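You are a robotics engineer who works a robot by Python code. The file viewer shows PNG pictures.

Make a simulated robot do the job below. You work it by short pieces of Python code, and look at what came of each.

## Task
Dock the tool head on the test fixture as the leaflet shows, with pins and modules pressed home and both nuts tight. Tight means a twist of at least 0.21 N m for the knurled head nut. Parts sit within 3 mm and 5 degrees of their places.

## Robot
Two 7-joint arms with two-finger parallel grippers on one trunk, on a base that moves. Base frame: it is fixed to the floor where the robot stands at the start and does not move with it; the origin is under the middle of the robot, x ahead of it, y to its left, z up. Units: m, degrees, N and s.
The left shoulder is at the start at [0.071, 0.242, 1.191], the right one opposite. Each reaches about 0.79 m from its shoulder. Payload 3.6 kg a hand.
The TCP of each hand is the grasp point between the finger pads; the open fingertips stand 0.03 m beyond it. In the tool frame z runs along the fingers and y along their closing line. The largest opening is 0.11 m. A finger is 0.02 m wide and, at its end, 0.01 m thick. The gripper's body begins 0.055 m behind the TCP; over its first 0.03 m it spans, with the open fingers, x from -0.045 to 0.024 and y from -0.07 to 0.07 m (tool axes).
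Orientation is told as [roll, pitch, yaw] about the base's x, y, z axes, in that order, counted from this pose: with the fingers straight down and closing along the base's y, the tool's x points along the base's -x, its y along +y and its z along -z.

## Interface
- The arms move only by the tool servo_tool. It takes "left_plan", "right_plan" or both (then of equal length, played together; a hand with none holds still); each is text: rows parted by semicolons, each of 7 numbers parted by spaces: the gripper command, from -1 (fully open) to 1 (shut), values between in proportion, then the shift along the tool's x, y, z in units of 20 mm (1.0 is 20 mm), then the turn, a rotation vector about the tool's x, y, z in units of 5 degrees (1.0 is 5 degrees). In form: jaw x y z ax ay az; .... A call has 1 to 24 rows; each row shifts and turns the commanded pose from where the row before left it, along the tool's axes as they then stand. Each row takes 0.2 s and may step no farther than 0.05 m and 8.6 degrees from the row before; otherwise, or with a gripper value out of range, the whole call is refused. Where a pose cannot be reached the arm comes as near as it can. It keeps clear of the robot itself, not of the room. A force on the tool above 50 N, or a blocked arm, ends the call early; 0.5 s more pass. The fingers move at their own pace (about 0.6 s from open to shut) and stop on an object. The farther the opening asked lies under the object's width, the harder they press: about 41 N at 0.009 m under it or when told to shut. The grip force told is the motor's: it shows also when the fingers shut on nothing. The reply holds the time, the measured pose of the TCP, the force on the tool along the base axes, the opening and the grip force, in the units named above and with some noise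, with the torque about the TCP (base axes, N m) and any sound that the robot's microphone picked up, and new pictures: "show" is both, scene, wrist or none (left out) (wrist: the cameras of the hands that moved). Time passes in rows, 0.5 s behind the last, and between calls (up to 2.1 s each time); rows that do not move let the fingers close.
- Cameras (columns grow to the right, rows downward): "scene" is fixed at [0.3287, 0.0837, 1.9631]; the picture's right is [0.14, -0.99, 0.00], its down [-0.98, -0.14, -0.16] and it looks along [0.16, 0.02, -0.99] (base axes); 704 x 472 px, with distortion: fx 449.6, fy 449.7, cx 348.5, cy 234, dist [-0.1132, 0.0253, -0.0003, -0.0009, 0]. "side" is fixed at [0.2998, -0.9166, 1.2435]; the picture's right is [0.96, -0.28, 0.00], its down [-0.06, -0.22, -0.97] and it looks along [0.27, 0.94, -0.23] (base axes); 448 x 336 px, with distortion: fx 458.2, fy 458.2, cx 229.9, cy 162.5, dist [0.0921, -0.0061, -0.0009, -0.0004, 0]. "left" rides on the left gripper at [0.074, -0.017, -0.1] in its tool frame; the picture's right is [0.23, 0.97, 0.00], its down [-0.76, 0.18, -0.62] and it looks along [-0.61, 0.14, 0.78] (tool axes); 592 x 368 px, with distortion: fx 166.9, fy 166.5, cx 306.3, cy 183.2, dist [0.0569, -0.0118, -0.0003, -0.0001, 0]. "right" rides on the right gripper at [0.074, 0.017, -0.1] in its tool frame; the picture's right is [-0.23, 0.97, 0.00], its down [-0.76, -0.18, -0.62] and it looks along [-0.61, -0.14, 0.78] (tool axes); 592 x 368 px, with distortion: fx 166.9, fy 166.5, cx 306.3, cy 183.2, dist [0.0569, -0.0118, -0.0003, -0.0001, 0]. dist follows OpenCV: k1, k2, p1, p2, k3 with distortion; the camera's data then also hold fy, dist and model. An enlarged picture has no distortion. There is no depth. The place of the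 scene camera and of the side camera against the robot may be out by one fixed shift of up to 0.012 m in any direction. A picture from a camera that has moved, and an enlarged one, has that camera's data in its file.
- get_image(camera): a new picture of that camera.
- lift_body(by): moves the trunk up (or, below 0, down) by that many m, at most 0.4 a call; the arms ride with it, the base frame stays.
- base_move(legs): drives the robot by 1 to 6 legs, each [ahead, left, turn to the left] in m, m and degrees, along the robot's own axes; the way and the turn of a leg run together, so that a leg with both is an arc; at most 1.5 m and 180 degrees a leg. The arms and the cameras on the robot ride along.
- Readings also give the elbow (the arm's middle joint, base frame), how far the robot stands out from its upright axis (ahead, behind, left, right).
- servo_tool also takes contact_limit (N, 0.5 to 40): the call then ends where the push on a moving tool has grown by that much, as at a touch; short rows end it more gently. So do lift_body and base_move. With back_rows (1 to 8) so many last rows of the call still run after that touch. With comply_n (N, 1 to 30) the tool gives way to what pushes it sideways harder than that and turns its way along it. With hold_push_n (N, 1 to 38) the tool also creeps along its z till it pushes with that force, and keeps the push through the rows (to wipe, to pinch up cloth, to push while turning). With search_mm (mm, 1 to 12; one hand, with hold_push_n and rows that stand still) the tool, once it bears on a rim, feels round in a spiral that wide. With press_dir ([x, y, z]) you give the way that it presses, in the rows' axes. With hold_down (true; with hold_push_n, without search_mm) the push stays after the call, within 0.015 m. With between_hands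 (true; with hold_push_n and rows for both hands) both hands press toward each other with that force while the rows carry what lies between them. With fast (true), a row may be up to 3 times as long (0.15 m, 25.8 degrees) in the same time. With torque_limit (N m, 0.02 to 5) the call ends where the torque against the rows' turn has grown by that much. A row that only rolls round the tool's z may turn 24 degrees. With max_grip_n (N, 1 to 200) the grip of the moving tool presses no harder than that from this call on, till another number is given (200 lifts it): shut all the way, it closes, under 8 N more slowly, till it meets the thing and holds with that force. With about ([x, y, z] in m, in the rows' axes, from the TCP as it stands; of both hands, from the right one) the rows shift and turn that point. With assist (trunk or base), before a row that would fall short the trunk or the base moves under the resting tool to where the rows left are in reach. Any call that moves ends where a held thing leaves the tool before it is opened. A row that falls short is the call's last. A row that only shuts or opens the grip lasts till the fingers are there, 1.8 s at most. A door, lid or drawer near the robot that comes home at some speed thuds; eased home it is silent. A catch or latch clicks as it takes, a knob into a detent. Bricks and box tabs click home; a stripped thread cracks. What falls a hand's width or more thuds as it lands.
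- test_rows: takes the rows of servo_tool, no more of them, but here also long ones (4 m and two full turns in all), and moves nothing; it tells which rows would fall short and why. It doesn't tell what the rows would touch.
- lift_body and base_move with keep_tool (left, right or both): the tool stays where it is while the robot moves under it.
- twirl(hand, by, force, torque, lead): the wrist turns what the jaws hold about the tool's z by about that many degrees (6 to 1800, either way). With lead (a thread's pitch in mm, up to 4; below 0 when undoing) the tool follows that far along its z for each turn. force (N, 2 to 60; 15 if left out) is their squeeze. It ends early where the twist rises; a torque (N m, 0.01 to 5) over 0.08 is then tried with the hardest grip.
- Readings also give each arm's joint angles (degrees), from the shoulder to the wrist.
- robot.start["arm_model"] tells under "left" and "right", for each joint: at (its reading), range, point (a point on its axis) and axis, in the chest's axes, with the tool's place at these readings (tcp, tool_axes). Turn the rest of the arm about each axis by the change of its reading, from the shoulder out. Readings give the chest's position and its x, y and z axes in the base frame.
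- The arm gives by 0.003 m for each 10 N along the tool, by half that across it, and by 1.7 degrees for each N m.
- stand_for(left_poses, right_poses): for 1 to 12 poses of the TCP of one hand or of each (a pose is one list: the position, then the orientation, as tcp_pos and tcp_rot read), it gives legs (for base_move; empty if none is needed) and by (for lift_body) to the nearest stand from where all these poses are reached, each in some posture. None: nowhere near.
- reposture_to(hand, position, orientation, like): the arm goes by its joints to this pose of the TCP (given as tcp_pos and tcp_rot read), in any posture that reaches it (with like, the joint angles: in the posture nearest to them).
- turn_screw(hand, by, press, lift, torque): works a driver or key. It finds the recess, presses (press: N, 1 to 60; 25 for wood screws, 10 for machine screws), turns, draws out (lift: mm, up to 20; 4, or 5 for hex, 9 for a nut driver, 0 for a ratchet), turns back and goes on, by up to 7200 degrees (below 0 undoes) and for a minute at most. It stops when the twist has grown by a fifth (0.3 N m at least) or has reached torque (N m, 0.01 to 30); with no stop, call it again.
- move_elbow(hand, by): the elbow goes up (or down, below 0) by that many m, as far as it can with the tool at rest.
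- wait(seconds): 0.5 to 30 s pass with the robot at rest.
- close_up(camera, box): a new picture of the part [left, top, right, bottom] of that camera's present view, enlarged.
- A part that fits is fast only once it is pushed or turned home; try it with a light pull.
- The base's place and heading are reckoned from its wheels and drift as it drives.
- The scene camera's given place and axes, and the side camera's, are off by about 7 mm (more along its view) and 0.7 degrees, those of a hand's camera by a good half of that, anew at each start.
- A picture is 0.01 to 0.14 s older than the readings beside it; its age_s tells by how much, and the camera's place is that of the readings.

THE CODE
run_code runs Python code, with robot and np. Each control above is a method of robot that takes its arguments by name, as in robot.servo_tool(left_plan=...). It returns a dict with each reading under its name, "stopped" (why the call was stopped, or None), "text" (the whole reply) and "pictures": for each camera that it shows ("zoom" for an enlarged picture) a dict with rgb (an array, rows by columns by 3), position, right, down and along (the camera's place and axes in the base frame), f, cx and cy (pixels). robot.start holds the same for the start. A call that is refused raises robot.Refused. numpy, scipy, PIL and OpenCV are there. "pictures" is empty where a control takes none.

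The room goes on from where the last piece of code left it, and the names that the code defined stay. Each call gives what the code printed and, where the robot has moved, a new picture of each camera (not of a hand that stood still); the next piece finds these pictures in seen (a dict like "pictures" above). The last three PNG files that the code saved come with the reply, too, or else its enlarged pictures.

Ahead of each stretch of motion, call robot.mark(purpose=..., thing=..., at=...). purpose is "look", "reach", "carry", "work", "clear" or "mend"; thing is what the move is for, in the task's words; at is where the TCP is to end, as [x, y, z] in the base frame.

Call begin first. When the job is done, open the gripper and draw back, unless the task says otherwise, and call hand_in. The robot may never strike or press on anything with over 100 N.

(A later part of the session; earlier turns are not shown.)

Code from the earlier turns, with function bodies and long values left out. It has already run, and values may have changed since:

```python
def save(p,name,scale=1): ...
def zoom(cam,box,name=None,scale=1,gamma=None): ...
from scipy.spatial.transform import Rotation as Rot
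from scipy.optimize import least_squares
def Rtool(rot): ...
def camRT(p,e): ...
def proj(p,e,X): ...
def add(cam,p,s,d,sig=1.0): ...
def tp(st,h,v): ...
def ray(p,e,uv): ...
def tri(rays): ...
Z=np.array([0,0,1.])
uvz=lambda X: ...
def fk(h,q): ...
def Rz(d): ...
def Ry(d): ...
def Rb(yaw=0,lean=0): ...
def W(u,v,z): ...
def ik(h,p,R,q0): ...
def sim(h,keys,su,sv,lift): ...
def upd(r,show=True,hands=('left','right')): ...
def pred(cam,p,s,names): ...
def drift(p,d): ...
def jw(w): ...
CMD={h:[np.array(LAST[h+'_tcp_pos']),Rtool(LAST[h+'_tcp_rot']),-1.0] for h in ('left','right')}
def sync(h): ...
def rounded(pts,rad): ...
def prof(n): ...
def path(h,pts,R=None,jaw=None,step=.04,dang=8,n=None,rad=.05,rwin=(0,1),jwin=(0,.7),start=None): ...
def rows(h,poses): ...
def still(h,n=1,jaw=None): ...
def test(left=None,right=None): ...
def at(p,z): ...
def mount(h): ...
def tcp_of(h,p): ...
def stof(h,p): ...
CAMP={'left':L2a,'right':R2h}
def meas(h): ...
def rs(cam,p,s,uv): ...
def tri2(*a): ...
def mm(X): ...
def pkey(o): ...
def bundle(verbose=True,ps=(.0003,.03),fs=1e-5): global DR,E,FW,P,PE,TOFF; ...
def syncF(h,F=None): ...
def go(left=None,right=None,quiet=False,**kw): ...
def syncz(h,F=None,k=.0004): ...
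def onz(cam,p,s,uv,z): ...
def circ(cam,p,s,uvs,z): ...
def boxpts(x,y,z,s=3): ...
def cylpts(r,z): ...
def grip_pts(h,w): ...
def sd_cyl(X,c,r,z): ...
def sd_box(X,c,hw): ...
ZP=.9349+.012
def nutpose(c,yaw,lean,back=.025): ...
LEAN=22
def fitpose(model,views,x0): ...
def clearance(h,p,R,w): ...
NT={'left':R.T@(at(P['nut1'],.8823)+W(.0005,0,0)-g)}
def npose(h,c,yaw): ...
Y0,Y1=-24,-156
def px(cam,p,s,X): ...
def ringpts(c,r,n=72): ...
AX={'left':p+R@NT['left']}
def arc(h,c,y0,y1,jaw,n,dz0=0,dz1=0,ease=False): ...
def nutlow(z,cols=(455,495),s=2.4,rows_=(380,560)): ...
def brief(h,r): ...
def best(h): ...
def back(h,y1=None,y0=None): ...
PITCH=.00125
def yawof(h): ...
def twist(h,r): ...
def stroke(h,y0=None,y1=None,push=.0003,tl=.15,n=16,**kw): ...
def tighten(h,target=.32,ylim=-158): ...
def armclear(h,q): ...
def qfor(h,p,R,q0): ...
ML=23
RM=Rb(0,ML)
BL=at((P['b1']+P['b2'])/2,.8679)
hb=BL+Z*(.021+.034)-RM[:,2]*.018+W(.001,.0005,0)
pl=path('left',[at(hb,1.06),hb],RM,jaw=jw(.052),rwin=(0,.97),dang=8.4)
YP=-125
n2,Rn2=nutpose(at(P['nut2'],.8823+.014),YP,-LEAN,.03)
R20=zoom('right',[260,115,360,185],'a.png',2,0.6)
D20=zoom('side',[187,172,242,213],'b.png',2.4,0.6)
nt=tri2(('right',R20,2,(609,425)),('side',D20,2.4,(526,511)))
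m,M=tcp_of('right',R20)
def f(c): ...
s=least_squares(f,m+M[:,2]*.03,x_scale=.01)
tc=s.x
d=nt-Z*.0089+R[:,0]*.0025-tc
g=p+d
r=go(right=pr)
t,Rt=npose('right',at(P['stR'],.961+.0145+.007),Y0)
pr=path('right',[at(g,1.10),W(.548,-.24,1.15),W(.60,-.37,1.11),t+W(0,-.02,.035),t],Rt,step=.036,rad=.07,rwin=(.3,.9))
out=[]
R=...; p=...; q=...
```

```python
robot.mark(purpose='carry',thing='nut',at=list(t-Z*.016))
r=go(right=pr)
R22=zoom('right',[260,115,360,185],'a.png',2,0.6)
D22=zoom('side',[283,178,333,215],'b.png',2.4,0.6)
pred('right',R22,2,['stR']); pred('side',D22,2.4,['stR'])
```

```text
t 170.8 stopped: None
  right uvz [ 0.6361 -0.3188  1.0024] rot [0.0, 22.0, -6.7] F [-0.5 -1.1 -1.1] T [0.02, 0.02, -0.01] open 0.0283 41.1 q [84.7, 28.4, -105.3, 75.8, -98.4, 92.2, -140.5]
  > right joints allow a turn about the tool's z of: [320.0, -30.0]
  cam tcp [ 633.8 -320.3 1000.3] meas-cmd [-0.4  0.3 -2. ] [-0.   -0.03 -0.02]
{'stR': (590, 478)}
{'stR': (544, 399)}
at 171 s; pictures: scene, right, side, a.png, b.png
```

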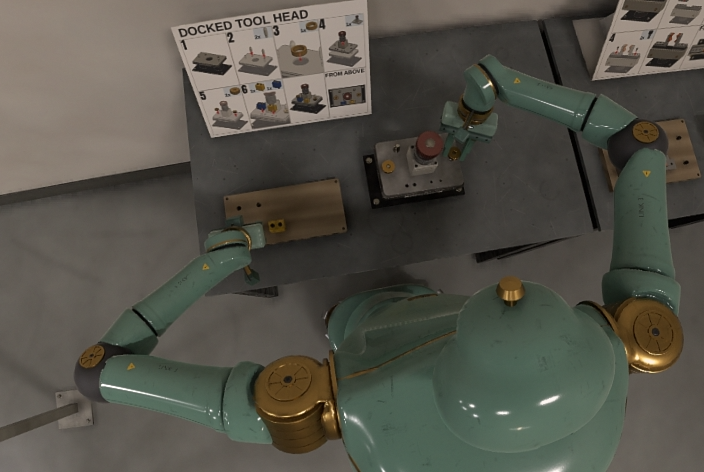

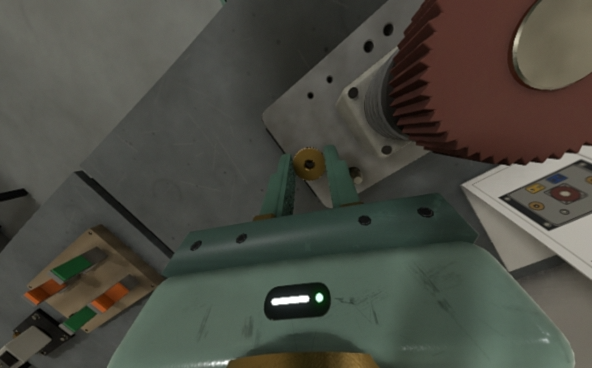

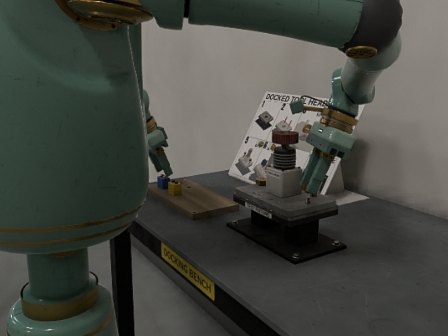

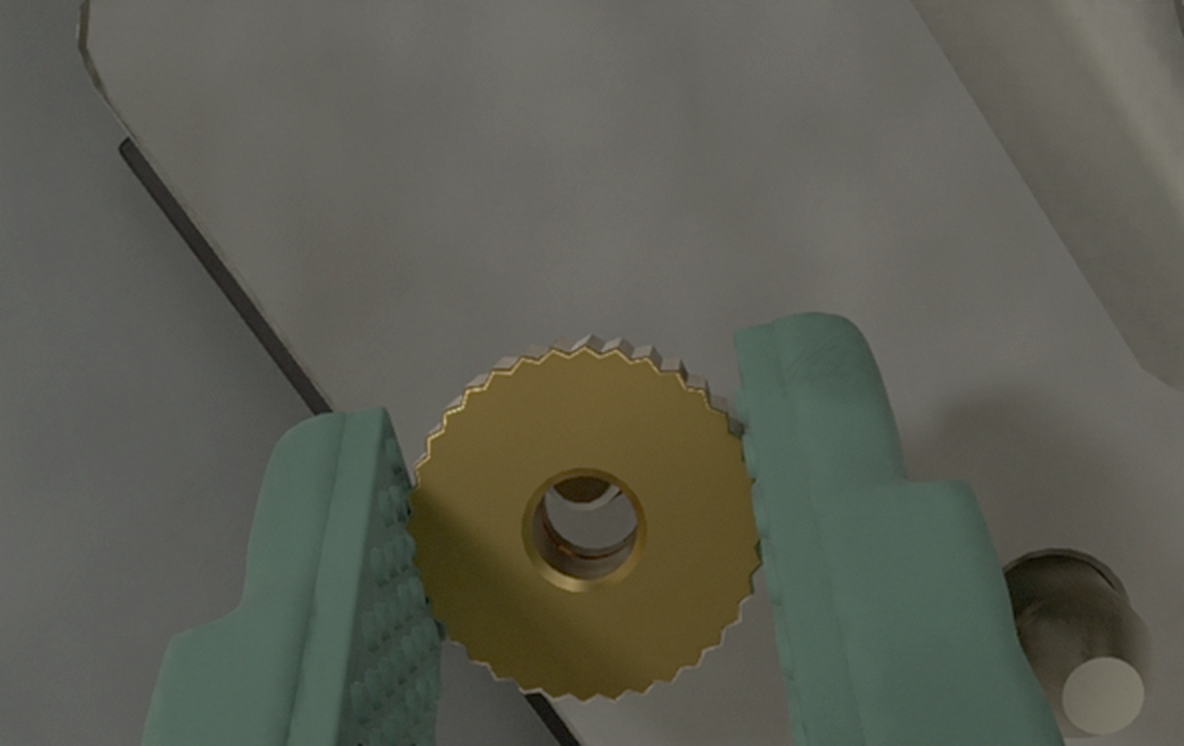

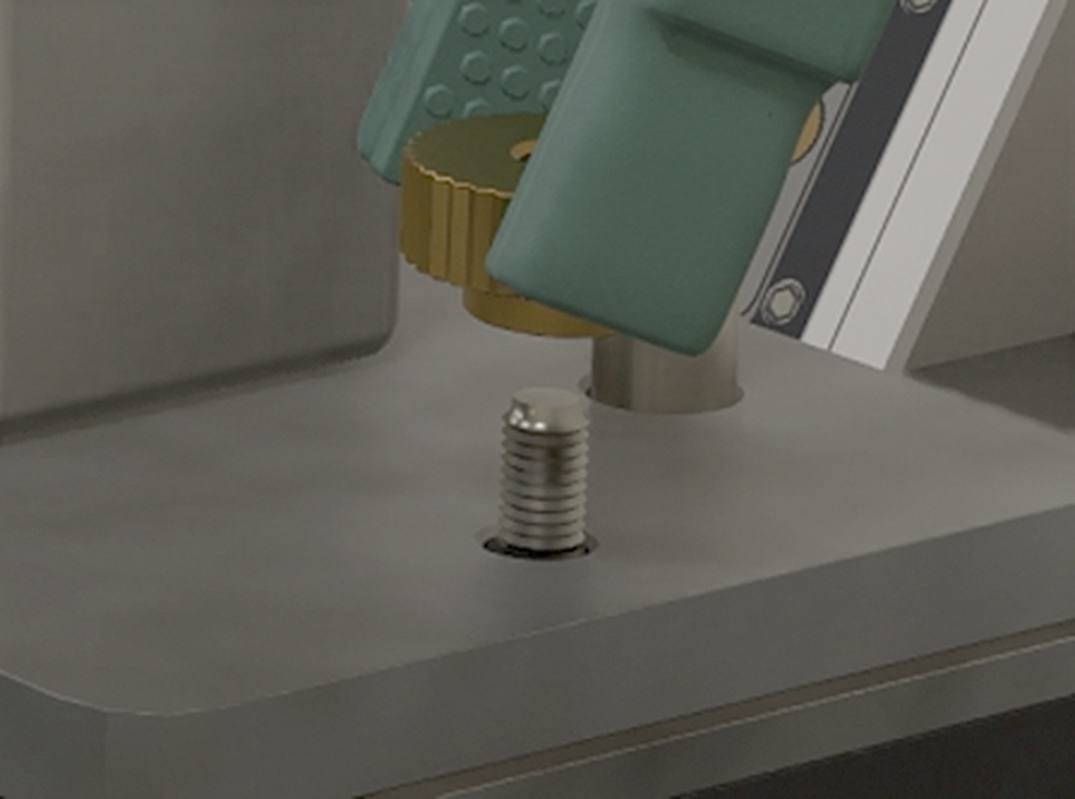

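```python
sd=tri2(('right',R22,2,(582,472)),('side',D22,2.4,(547,398)))
nt=tri2(('right',R22,2,(584,530)),('side',D22,2.4,(567,155)))
m,M=tcp_of('right',R22); print(mm(sd),mm(nt),mm(sd-nt),(nt-m)@M*1000)
assert np.linalg.norm((sd-nt)[:2])<.003
p,R,j=CMD['right']
c=p+R@NT['right']+(sd-nt)*[1,1,0]
dz_c=(nt-sd)[2]-.0052
robot.mark(purpose='work',thing='nut',at=list(p-Z*.022))
pr=[[*npose('right',c-Z*dz,Y0),jw(.018)] for dz in [.003,.006,.009,.012,dz_c-.0025,dz_c-.001,dz_c,dz_c+.001,dz_c+.002,dz_c+.003]]
r=go(right=pr,contact_limit=3)
D23=zoom('side',[283,178,333,215],'b.png',2.4,0.6)
D23b=zoom('side',[255,90,375,180],'c.png',2.2,0.6)
```

```text
[ 625.4 -317.5  961.2] [ 627.3 -316.7  984. ] [ -1.9  -0.7 -22.9] [ 0.7012  0.6001 17.8157]
t 173.2 stopped: stopped in row 9 (right hand): the force on the tool changed by as much as was asked; the commanded pose now lies on the row's line, as far along as the tool got
  right uvz [ 0.633  -0.3203  0.9872] rot [0.2, 22.0, -6.6] F [-1.2 -1.  -1.6] T [0.0, -0.03, -0.01] open 0.0283 40.8 q [82.8, 28.0, -105.5, 74.6, -98.7, 90.6, -140.7]
  > right joints allow a turn about the tool's z of: [320.0, -30.0]
  > stopped in row 9 (right hand): the force on the tool changed by as much as was asked; the commanded pose now lies on the row's line, as far along as the tool got
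  cam tcp [ 632.6 -320.2  985. ] meas-cmd [0.3 1.1 3.3] [ 0.17 -0.05  0.04]
at 173 s; pictures: scene, right, side, b.png, c.png
```

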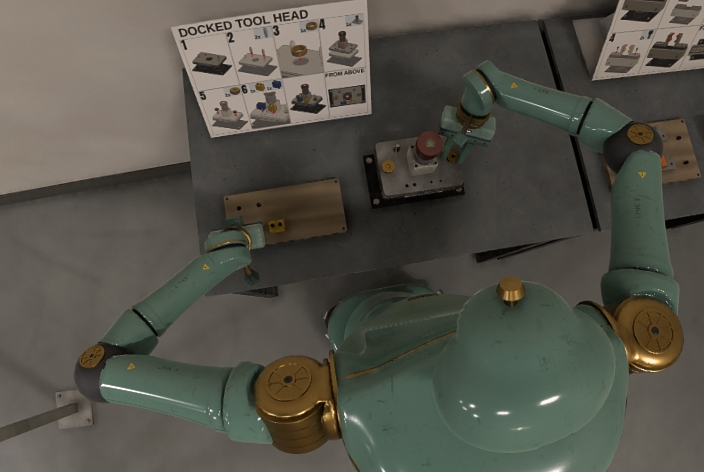

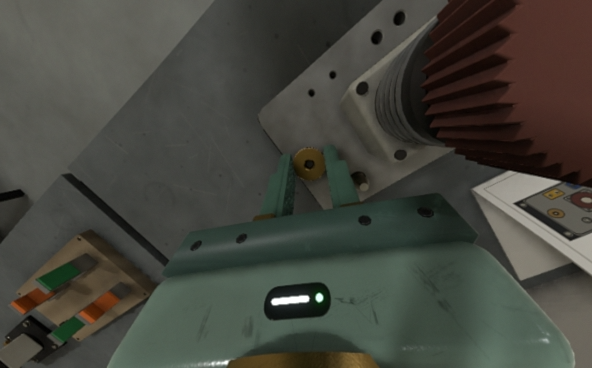

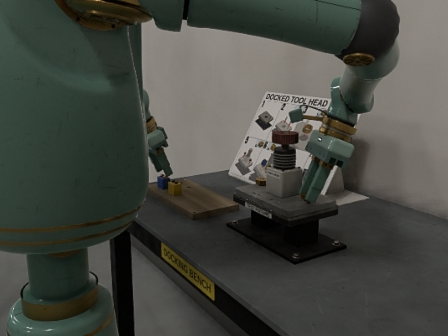

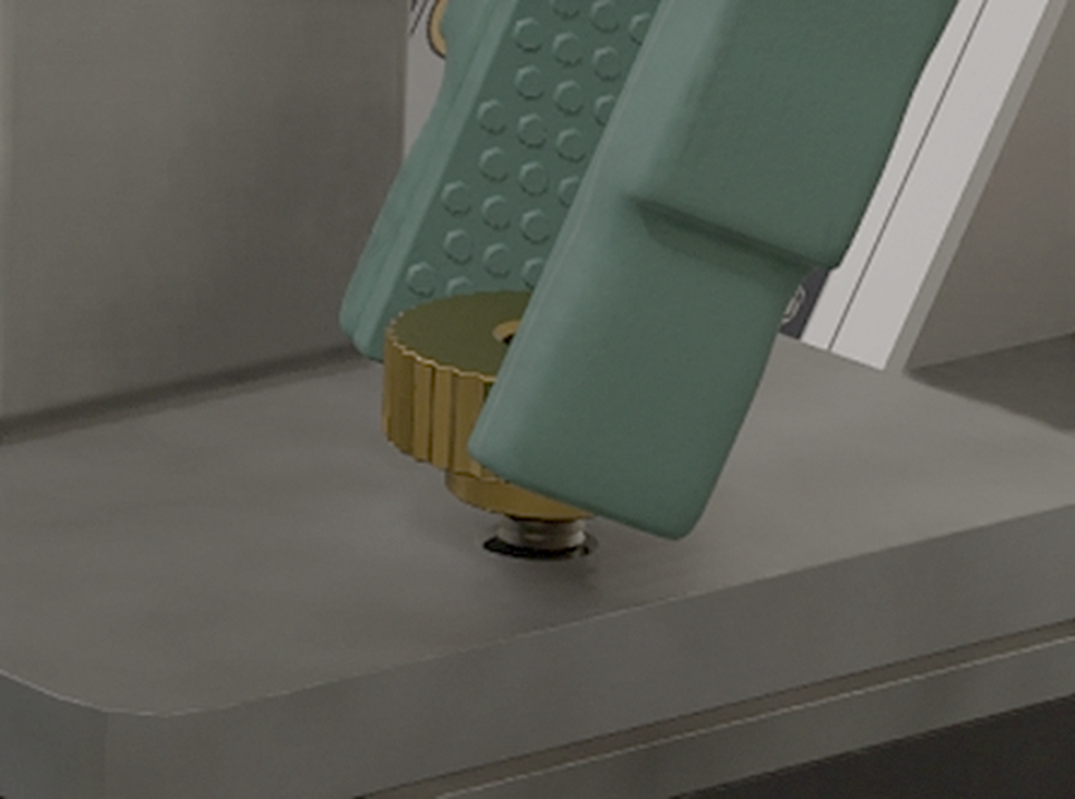

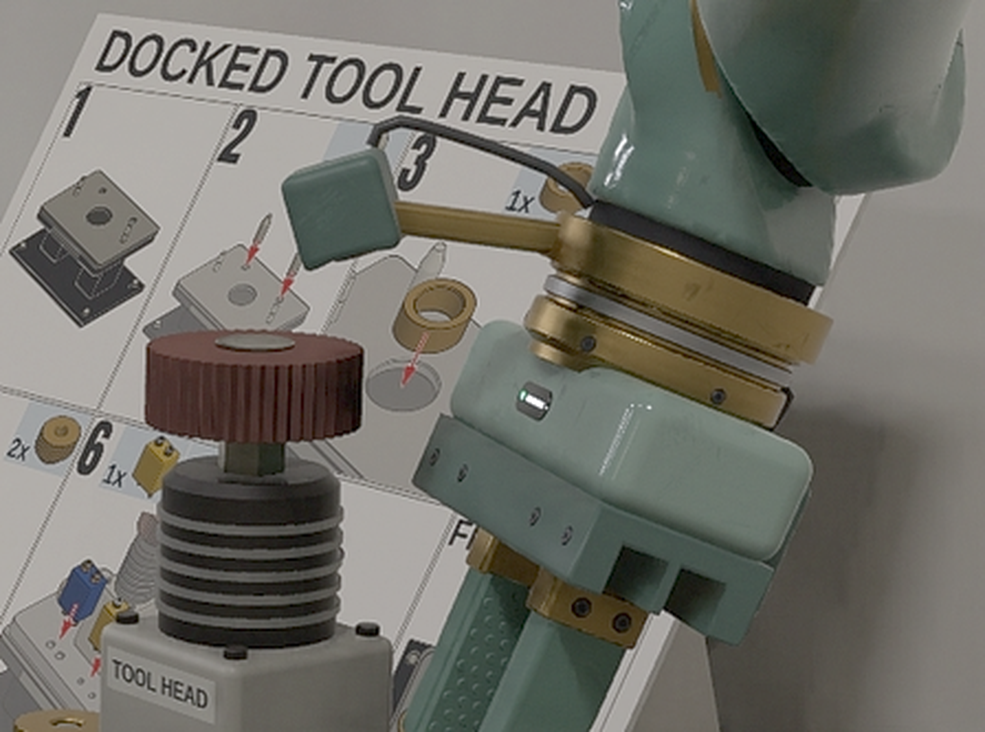

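```python
NT['right']=np.array([.001,0,.019])
CMD['right'][0]=best('right')
p,R,j=CMD['right']; AX['right']=p+R@NT['right']; print(mm(AX['right']))
adv=PITCH*(Y0-Y1)/360
pr=[[*npose('right',AX['right']-Z*.0015,Y0),j]]+arc('right',AX['right'],Y0,Y1,j,16,-.0015,-.0015-adv)
test(right=pr)
r=go(right=pr,torque_limit=.2)
D24=zoom('side',[283,178,333,215],'b.png',2.4,0.6)
low=lambda z: nutlow(z,(520,560),rows_=(420,620))
print(low(D23),low(D24))
if not r['stopped']:
    AX['right']=AX['right']+Z*(.002-adv)
    r=back('right'); brief('right',r)
    R24=zoom('right',[260,115,360,185],'a.png',2,0.6)
    if not r['stopped']:
        r=stroke('right',push=.0008); brief('right',r)
        D24=zoom('side',[283,178,333,215],'b.png',2.4,0.6); print(low(D24))
```

```text
[ 625.4 -317.   968.8]
every row is in reach
t 176.9 stopped: None
  right uvz [ 0.6181 -0.3202  0.9847] rot [0.3, 22.3, -138.7] F [4.5 0.5 1.9] T [-0.11, -0.17, 0.02] open 0.0283 40.8 q [64.8, 44.2, -88.0, 113.0, -155.8, 79.5, 29.0]
  > right joints allow a turn about the tool's z of: [150.0, -250.0]
  cam tcp [ 619.2 -320.3  985.4] meas-cmd [ 1.1 -0.1  1.2] [ 0.07 -0.36 -0.24]
Traceback (most recent call last):
  File "code64", line 11, in <module>
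    print(low(D23),low(D24))
          ~~~^^^^^
  File "code64", line 10, in <lambda>
    low=lambda z: nutlow(z,(520,560),rows_=(420,620))
                  ~~~~~~^^^^^^^^^^^^^^^^^^^^^^^^^^^^^
  File "code51", line 5, in nutlow
    i=np.nonzero(m>thr)[0].max(); return (int(rows_[0]/s)+i+(m[i]-thr)/(m[i]-m[i+1]))*s
                                                                             ~^^^^^
IndexError: index 83 is out of bounds for axis 0 with size 83
at 177 s; pictures: scene, right, side, b.png
```

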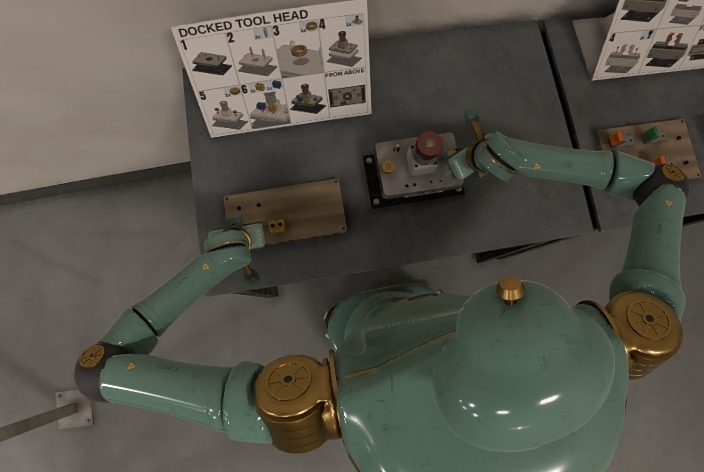

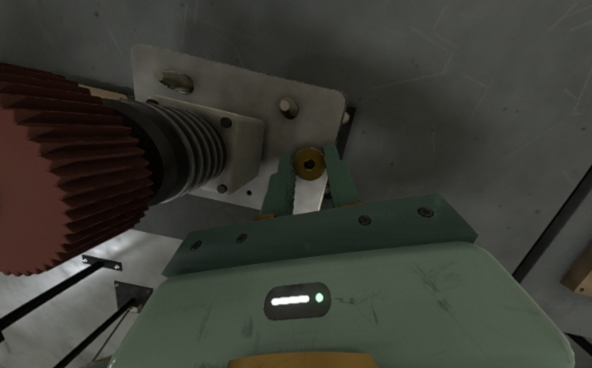

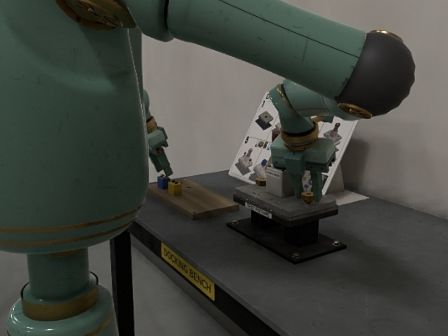

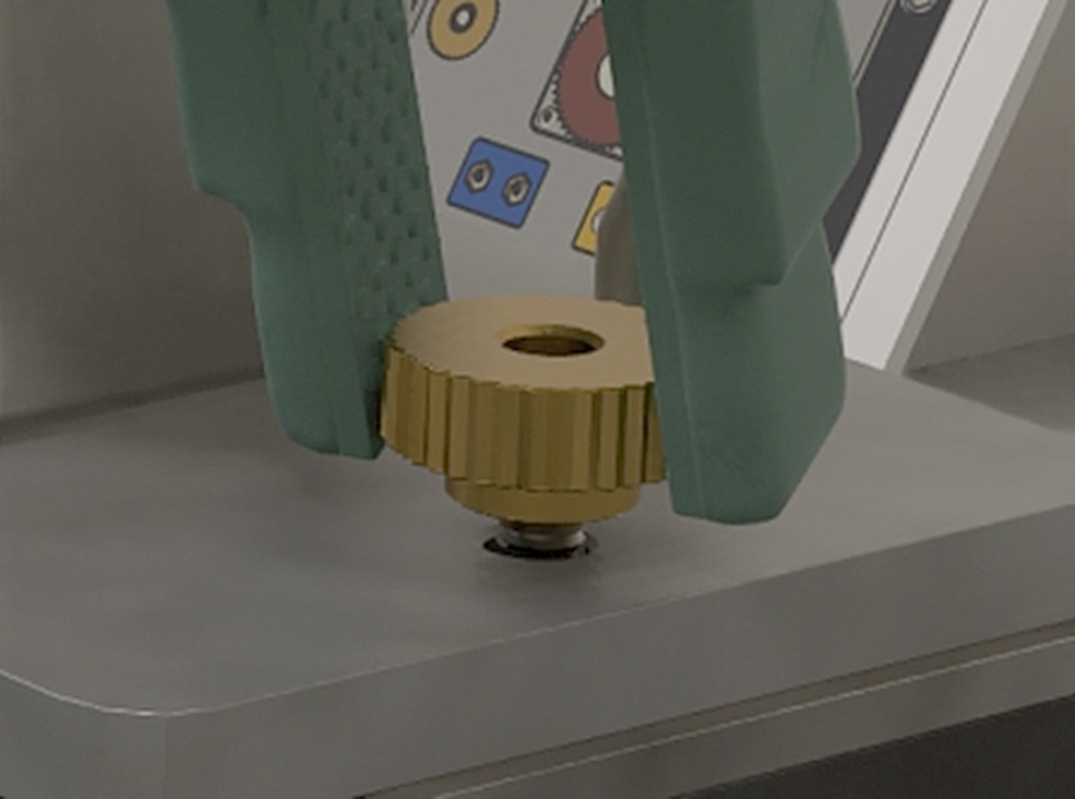

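```python
def low(z):
    try: return round(nutlow(z,(520,560),rows_=(420,620)),1)
    except Exception: return None
print(low(D24))
AX['right']=AX['right']+Z*(.002-adv)+W(.0003,0,0)
for i in range(4):
    r=back('right'); brief('right',r)
    if r['stopped']: break
    R24=zoom('right',[260,115,360,185],'a.png',2,0.6)
    r=stroke('right',push=.0005); brief('right',r)
    D24=zoom('side',[283,178,333,215],'b.png',2.4,0.6); print(low(D24))
    if r['stopped'] or np.linalg.norm(r['right_contact_force'])>10: break
```

```text
522.0
   off [-0.4  0.1 -0.6]
179.5 None [ 633.1 -319.2  987.1] [-0.1, 21.8, -6.6] F [-0.6 -0.3  0.1] T [-0.02, 0.01, 0.01] 0.0382 0.0 []
183.8 None [ 619.6 -320.   987. ] [0.1, 22.6, -138.8] F [ 8.   1.4 -0.4] T [-0.04, -0.22, 0.05] 0.028 40.9 []
526.8
   off [-0.8  0.8 -0.2]
187.7 None [ 632.4 -319.   987.4] [-0.1, 21.9, -6.5] F [-0.9  0.2  0.1] T [0.0, 0.0, 0.01] 0.038 0.1 []
191.9 None [ 620.5 -320.2  986.6] [0.3, 22.9, -138.5] F [8.8 1.  2.4] T [-0.07, -0.18, 0.02] 0.0282 41.2 []
531.3
   off [-1.9  0.7 -1.6]
195.4 None [ 631.8 -319.5  986. ] [-0.1, 22.1, -6.7] F [-0.3 -0.2  1. ] T [0.01, -0.01, -0.01] 0.0381 0.0 []
199.3 None [ 620.3 -319.7  985.2] [0.3, 22.3, -138.7] F [ 8.5  0.2 -0.9] T [0.0, -0.15, 0.0] 0.0282 40.6 []
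536.4
   off [-0.6  0.7 -0.9]
203.0 None [ 632.  -318.8  985.8] [-0.2, 22.1, -6.5] F [ 0.4 -0.4 -0.4] T [0.01, 0.03, -0.02] 0.0381 0.0 []
207.2 None [ 620.2 -320.2  984.7] [0.1, 22.4, -138.6] F [ 4.7 -0.2  0.5] T [-0.13, -0.2, -0.01] 0.0281 41.2 []
540.8
at 207 s; pictures: scene, side, a.png, b.png
```

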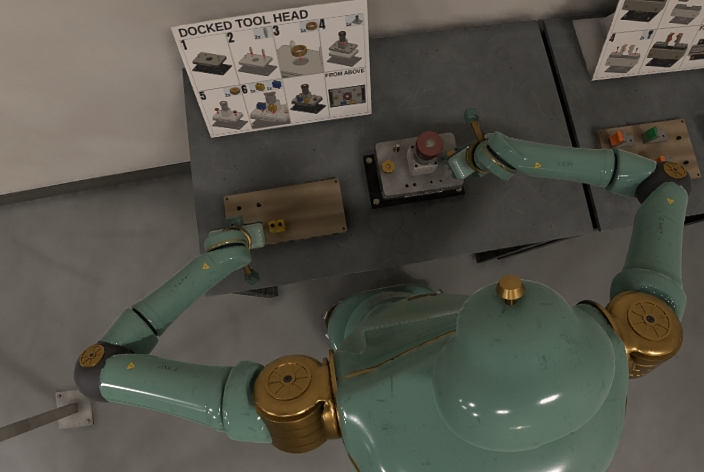

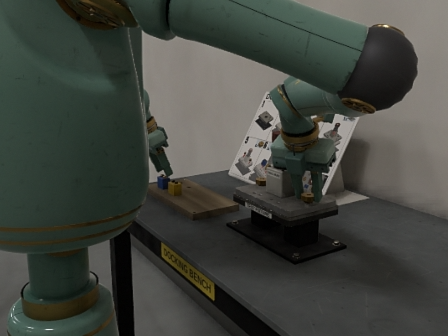

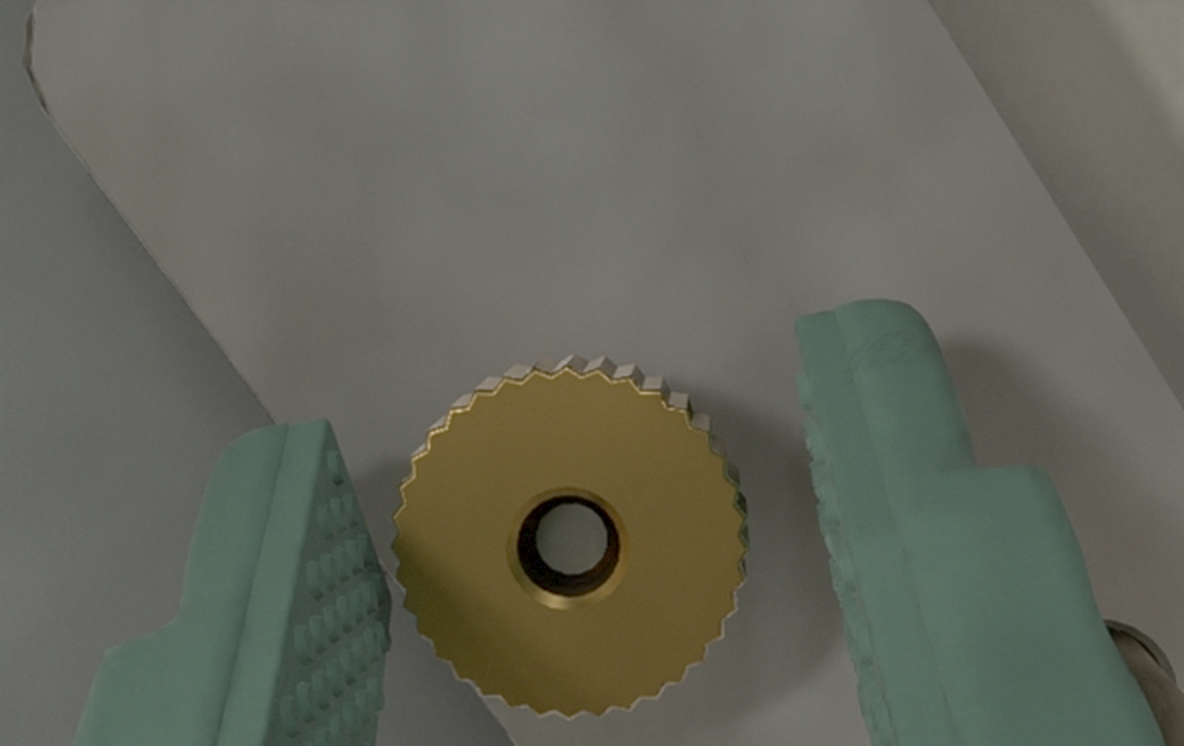

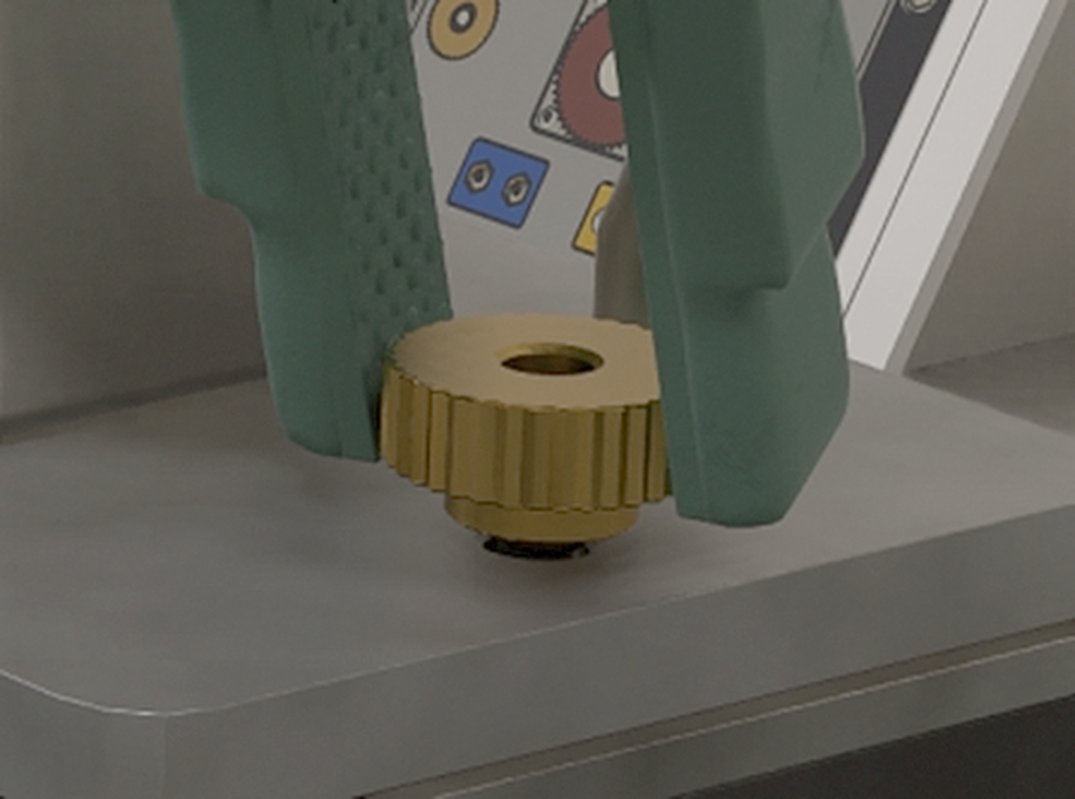

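```python
AX['right']=AX['right']+W(.0008,-.0004,0)
lv=low(D24)
for i in range(8):
    r=back('right'); brief('right',r)
    if r['stopped']: break
    r=stroke('right',push=.0003,**(dict(n=22,max_grip_n=18) if lv>561 else {})); brief('right',r)
    D24=zoom('side',[283,178,333,215],'b.png',2.4,0.6); lv=low(D24) or 570; print(lv,yawof('right'))
    if r['stopped'] or np.linalg.norm(r['right_contact_force'])>11: break
```

```text
off [-2.2  0.9 -1. ]
209.9 None [ 631.7 -319.9  985.2] [-0.3, 22.3, -6.6] F [-0.3  0.4 -0.8] T [0.0, 0.03, 0.02] 0.0379 0.0 []
213.9 None [ 622.1 -319.8  984.3] [0.1, 22.4, -138.8] F [6.6 1.9 0.1] T [0.03, -0.15, 0.02] 0.028 40.8 []
545.6 -156.10919719474205
   off [ 0.  -0.1 -0.8]
217.1 None [ 633.3 -320.6  984.7] [-0.2, 22.0, -6.4] F [-0.3 -0.2  1.1] T [0.0, -0.02, 0.0] 0.0382 0.1 []
221.4 None [ 618.1 -320.9  984.3] [0.0, 21.9, -138.8] F [ 4.  -4.8  0.1] T [-0.1, 0.0, -0.03] 0.0281 41.4 []
550.4 -156.06072793293237
   off [-2.4 -0.6 -1.5]
225.1 None [ 632.2 -321.1  983.6] [0.3, 22.0, -6.0] F [ 0.6  0.3 -0.4] T [0.01, -0.02, 0.0] 0.0379 0.1 []
229.1 None [ 621.1 -319.9  983.7] [0.4, 22.1, -138.8] F [ 3.8 -5.2  0.2] T [-0.08, -0.01, 0.0] 0.028 40.7 []
555.1 -156.30730888882934
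   off [-0.3  2.3  0.2]
232.8 None [ 633.  -318.1  984.7] [0.2, 22.0, -6.1] F [-0.   0.6  0.8] T [0.01, 0.01, -0.01] 0.038 0.2 []
236.8 None [ 618.9 -320.3  983.4] [0.3, 22.1, -138.7] F [ 4.9 -1.6 -1.1] T [-0.12, -0.2, 0.0] 0.0282 40.5 []
561.4 -156.09461065880646
   off [-2.   1.8 -0.6]
240.2 None [ 631.9 -319.   983. ] [0.0, 22.2, -6.3] F [0.8 0.1 0.3] T [-0.01, 0.0, -0.01] 0.038 0.1 []
245.3 None [ 618.9 -320.9  984.2] [0.1, 22.1, -138.6] F [-1.1  2.2  0.7] T [0.0, 0.02, 0.05] 0.0286 15.6 []
568.2 -155.85304909546568
   off [ 0.6 -0.4 -0. ]
248.1 None [ 634.2 -320.9  984.3] [0.0, 22.5, -6.3] F [ 0.5 -0.1 -0.6] T [-0.02, -0.01, -0.03] 0.0374 0.0 []
254.3 None [ 618.7 -321.2  984.6] [-0.2, 22.2, -138.5] F [-1.3  1.2 -0.1] T [0.02, 0.07, 0.07] 0.0288 15.4 []
573.5 -155.66518786090967
   off [-0.1 -1.1  0. ]
257.2 None [ 634.3 -321.   983. ] [-0.2, 22.2, -6.3] F [-0.4 -0.2  0. ] T [0.01, -0.01, -0.02] 0.0375 0.1 []
259.2 stopped in row 5 (right hand): the torque grew by the amount asked; the commanded pose is now the measured one [ 634.5 -322.4  982.5] [-0.2, 22.0, -13.5] F [ 0.2  0.  -0.2] T [0.02, -0.03, -0.1] 0.0285 15.7 []
595.9 -30.857891228117442
at 259 s; pictures: scene, right, side, b.png
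```

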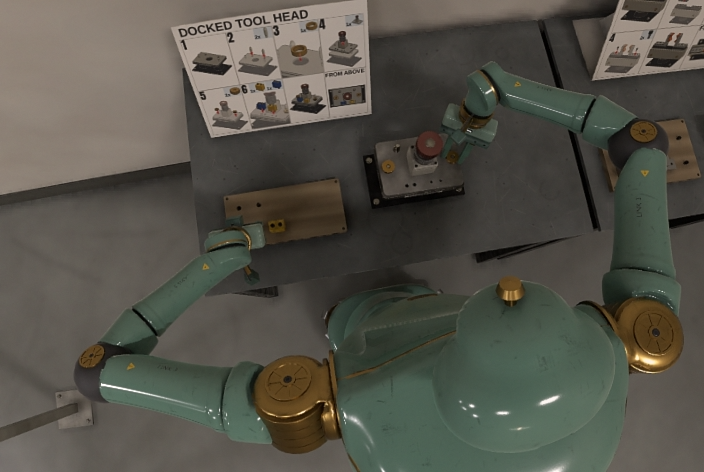

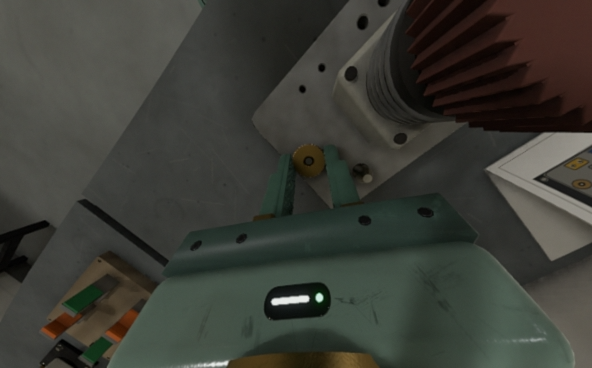

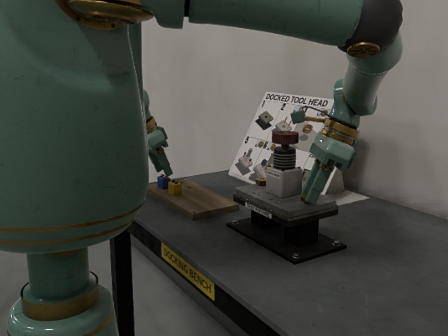

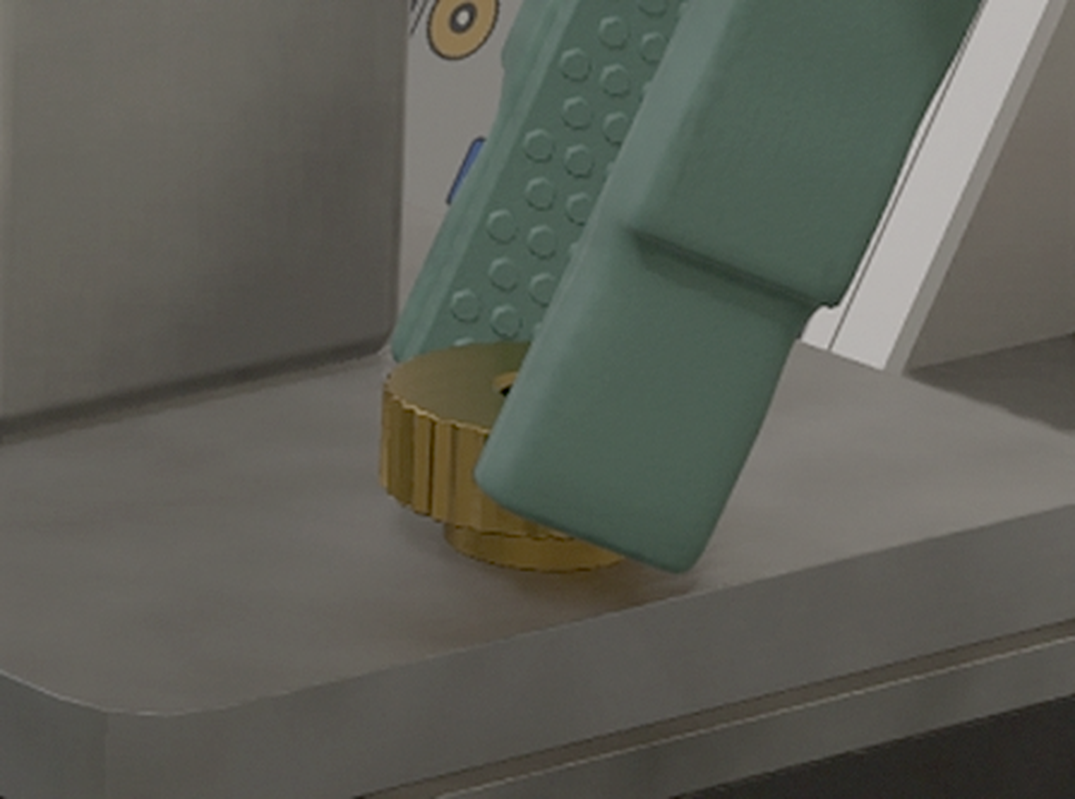

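```python
y=yawof('right')
r=go(right=arc('right',AX['right'],y,y-7,jw(.018),4),max_grip_n=200,quiet=True); print('twist',twist('right',r)); brief('right',r)
if twist('right',r)<.35: yR,tw=tighten('right',target=.35,ylim=-55)
D24=zoom('side',[283,178,333,215],'b.png',2.4,0.6)
```

```text
twist 0.38346150641941246
260.3 None [ 631.8 -322.8  982.8] [-0.2, 21.9, -19.7] F [-0.2 -0.9  1.5] T [0.0, 0.01, 0.39] 0.0281 39.0 []
at 260 s; pictures: scene, right, side, b.png
```

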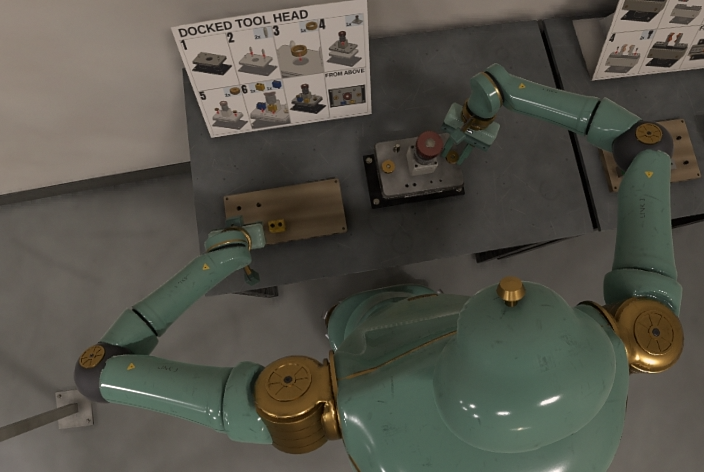

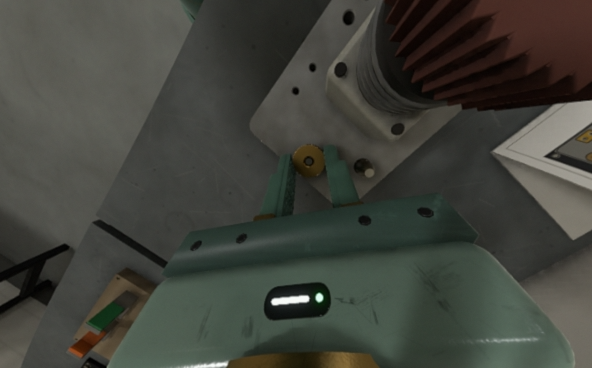

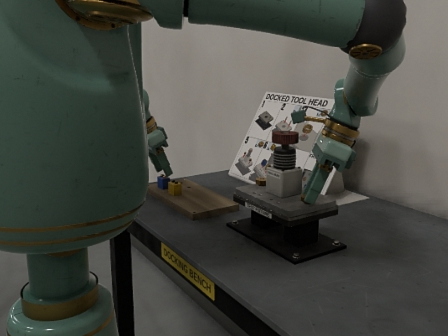

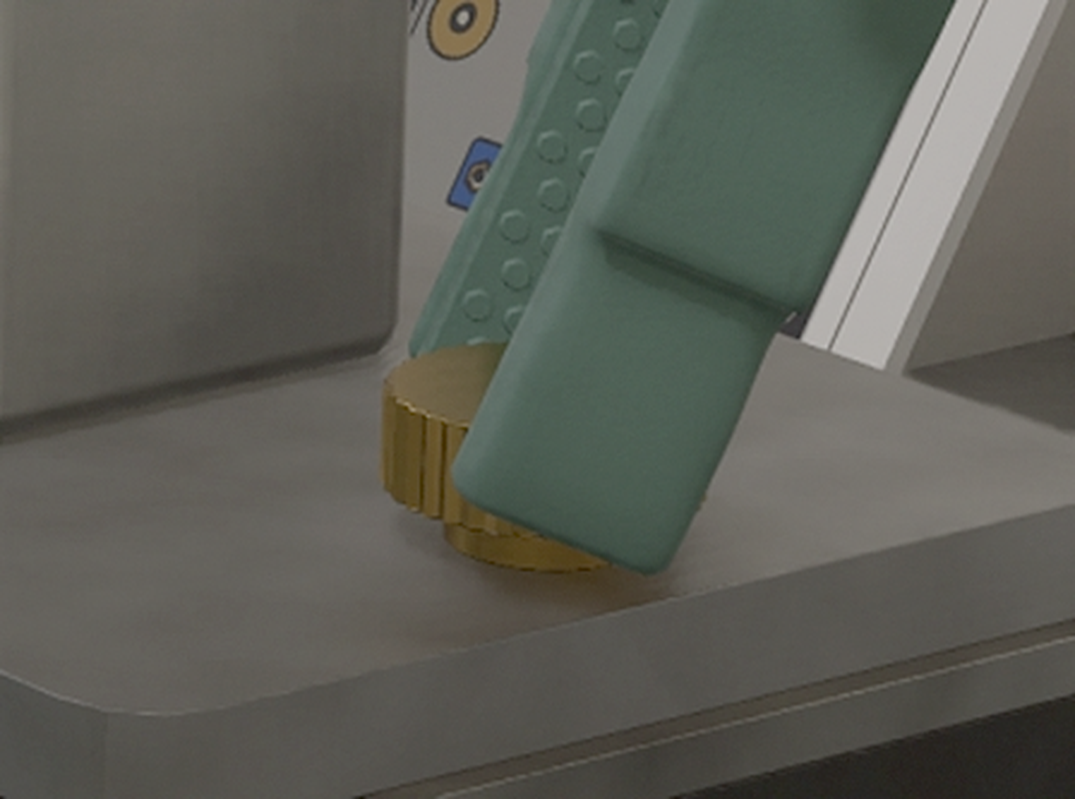

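```python
p,R,_=CMD['right']
park=W(.56,-.50,1.11)
robot.mark(purpose='clear',thing='nut',at=list(park))
pr=still('right',1,jw(.038))
pr+=path('right',[p+Z*.02],start=pr[-1],n=2)
pr+=path('right',[p+W(.005,-.035,.075),park],Rb(-15,0),jaw=jw(.07),start=pr[-1],step=.032,rwin=(.35,1),jwin=(.4,1))
print([round(clearance('right',p,R,(1-j)*55)) for p,R,j in pr]); test(right=pr)
r=go(right=pr)
L25=zoom('left',[255,95,370,175],'a.png',2,0.6)
D25=zoom('side',[140,155,195,196],'b.png',2.4,0.6)
pred('left',L25,2,['b1','b2']); pred('side',D25,2.4,['b1','b2'])
S25=zoom('scene',[365,125,480,205],'c.png',1.6,0.6)
```

```text
[8, 12, 16, 19, 33, 53, 73, 94, 117, 140, 164, 182, 189]
every row is in reach
t 263.6 stopped: None
  right uvz [ 0.5632 -0.501   1.1103] rot [0.0, 0.0, 2.6] F [ 0.   0.  -0.2] T [0.0, -0.02, -0.02] open 0.0684 0.0 q [112.7, 68.2, -119.2, 118.0, -115.9, 92.2, -144.6]
  > right joints allow a turn about the tool's z of: [320.0, -30.0]
  cam tcp [ 564.  -501.5 1110.6] meas-cmd [ 4.  -1.5  0.6] [-0.01  0.07  0.24]
{'b1': (662, 510), 'b2': (484, 472)}
{'b1': (431, 380), 'b2': (485, 408)}
at 264 s; pictures: scene, right, side, a.png, b.png, c.png
```

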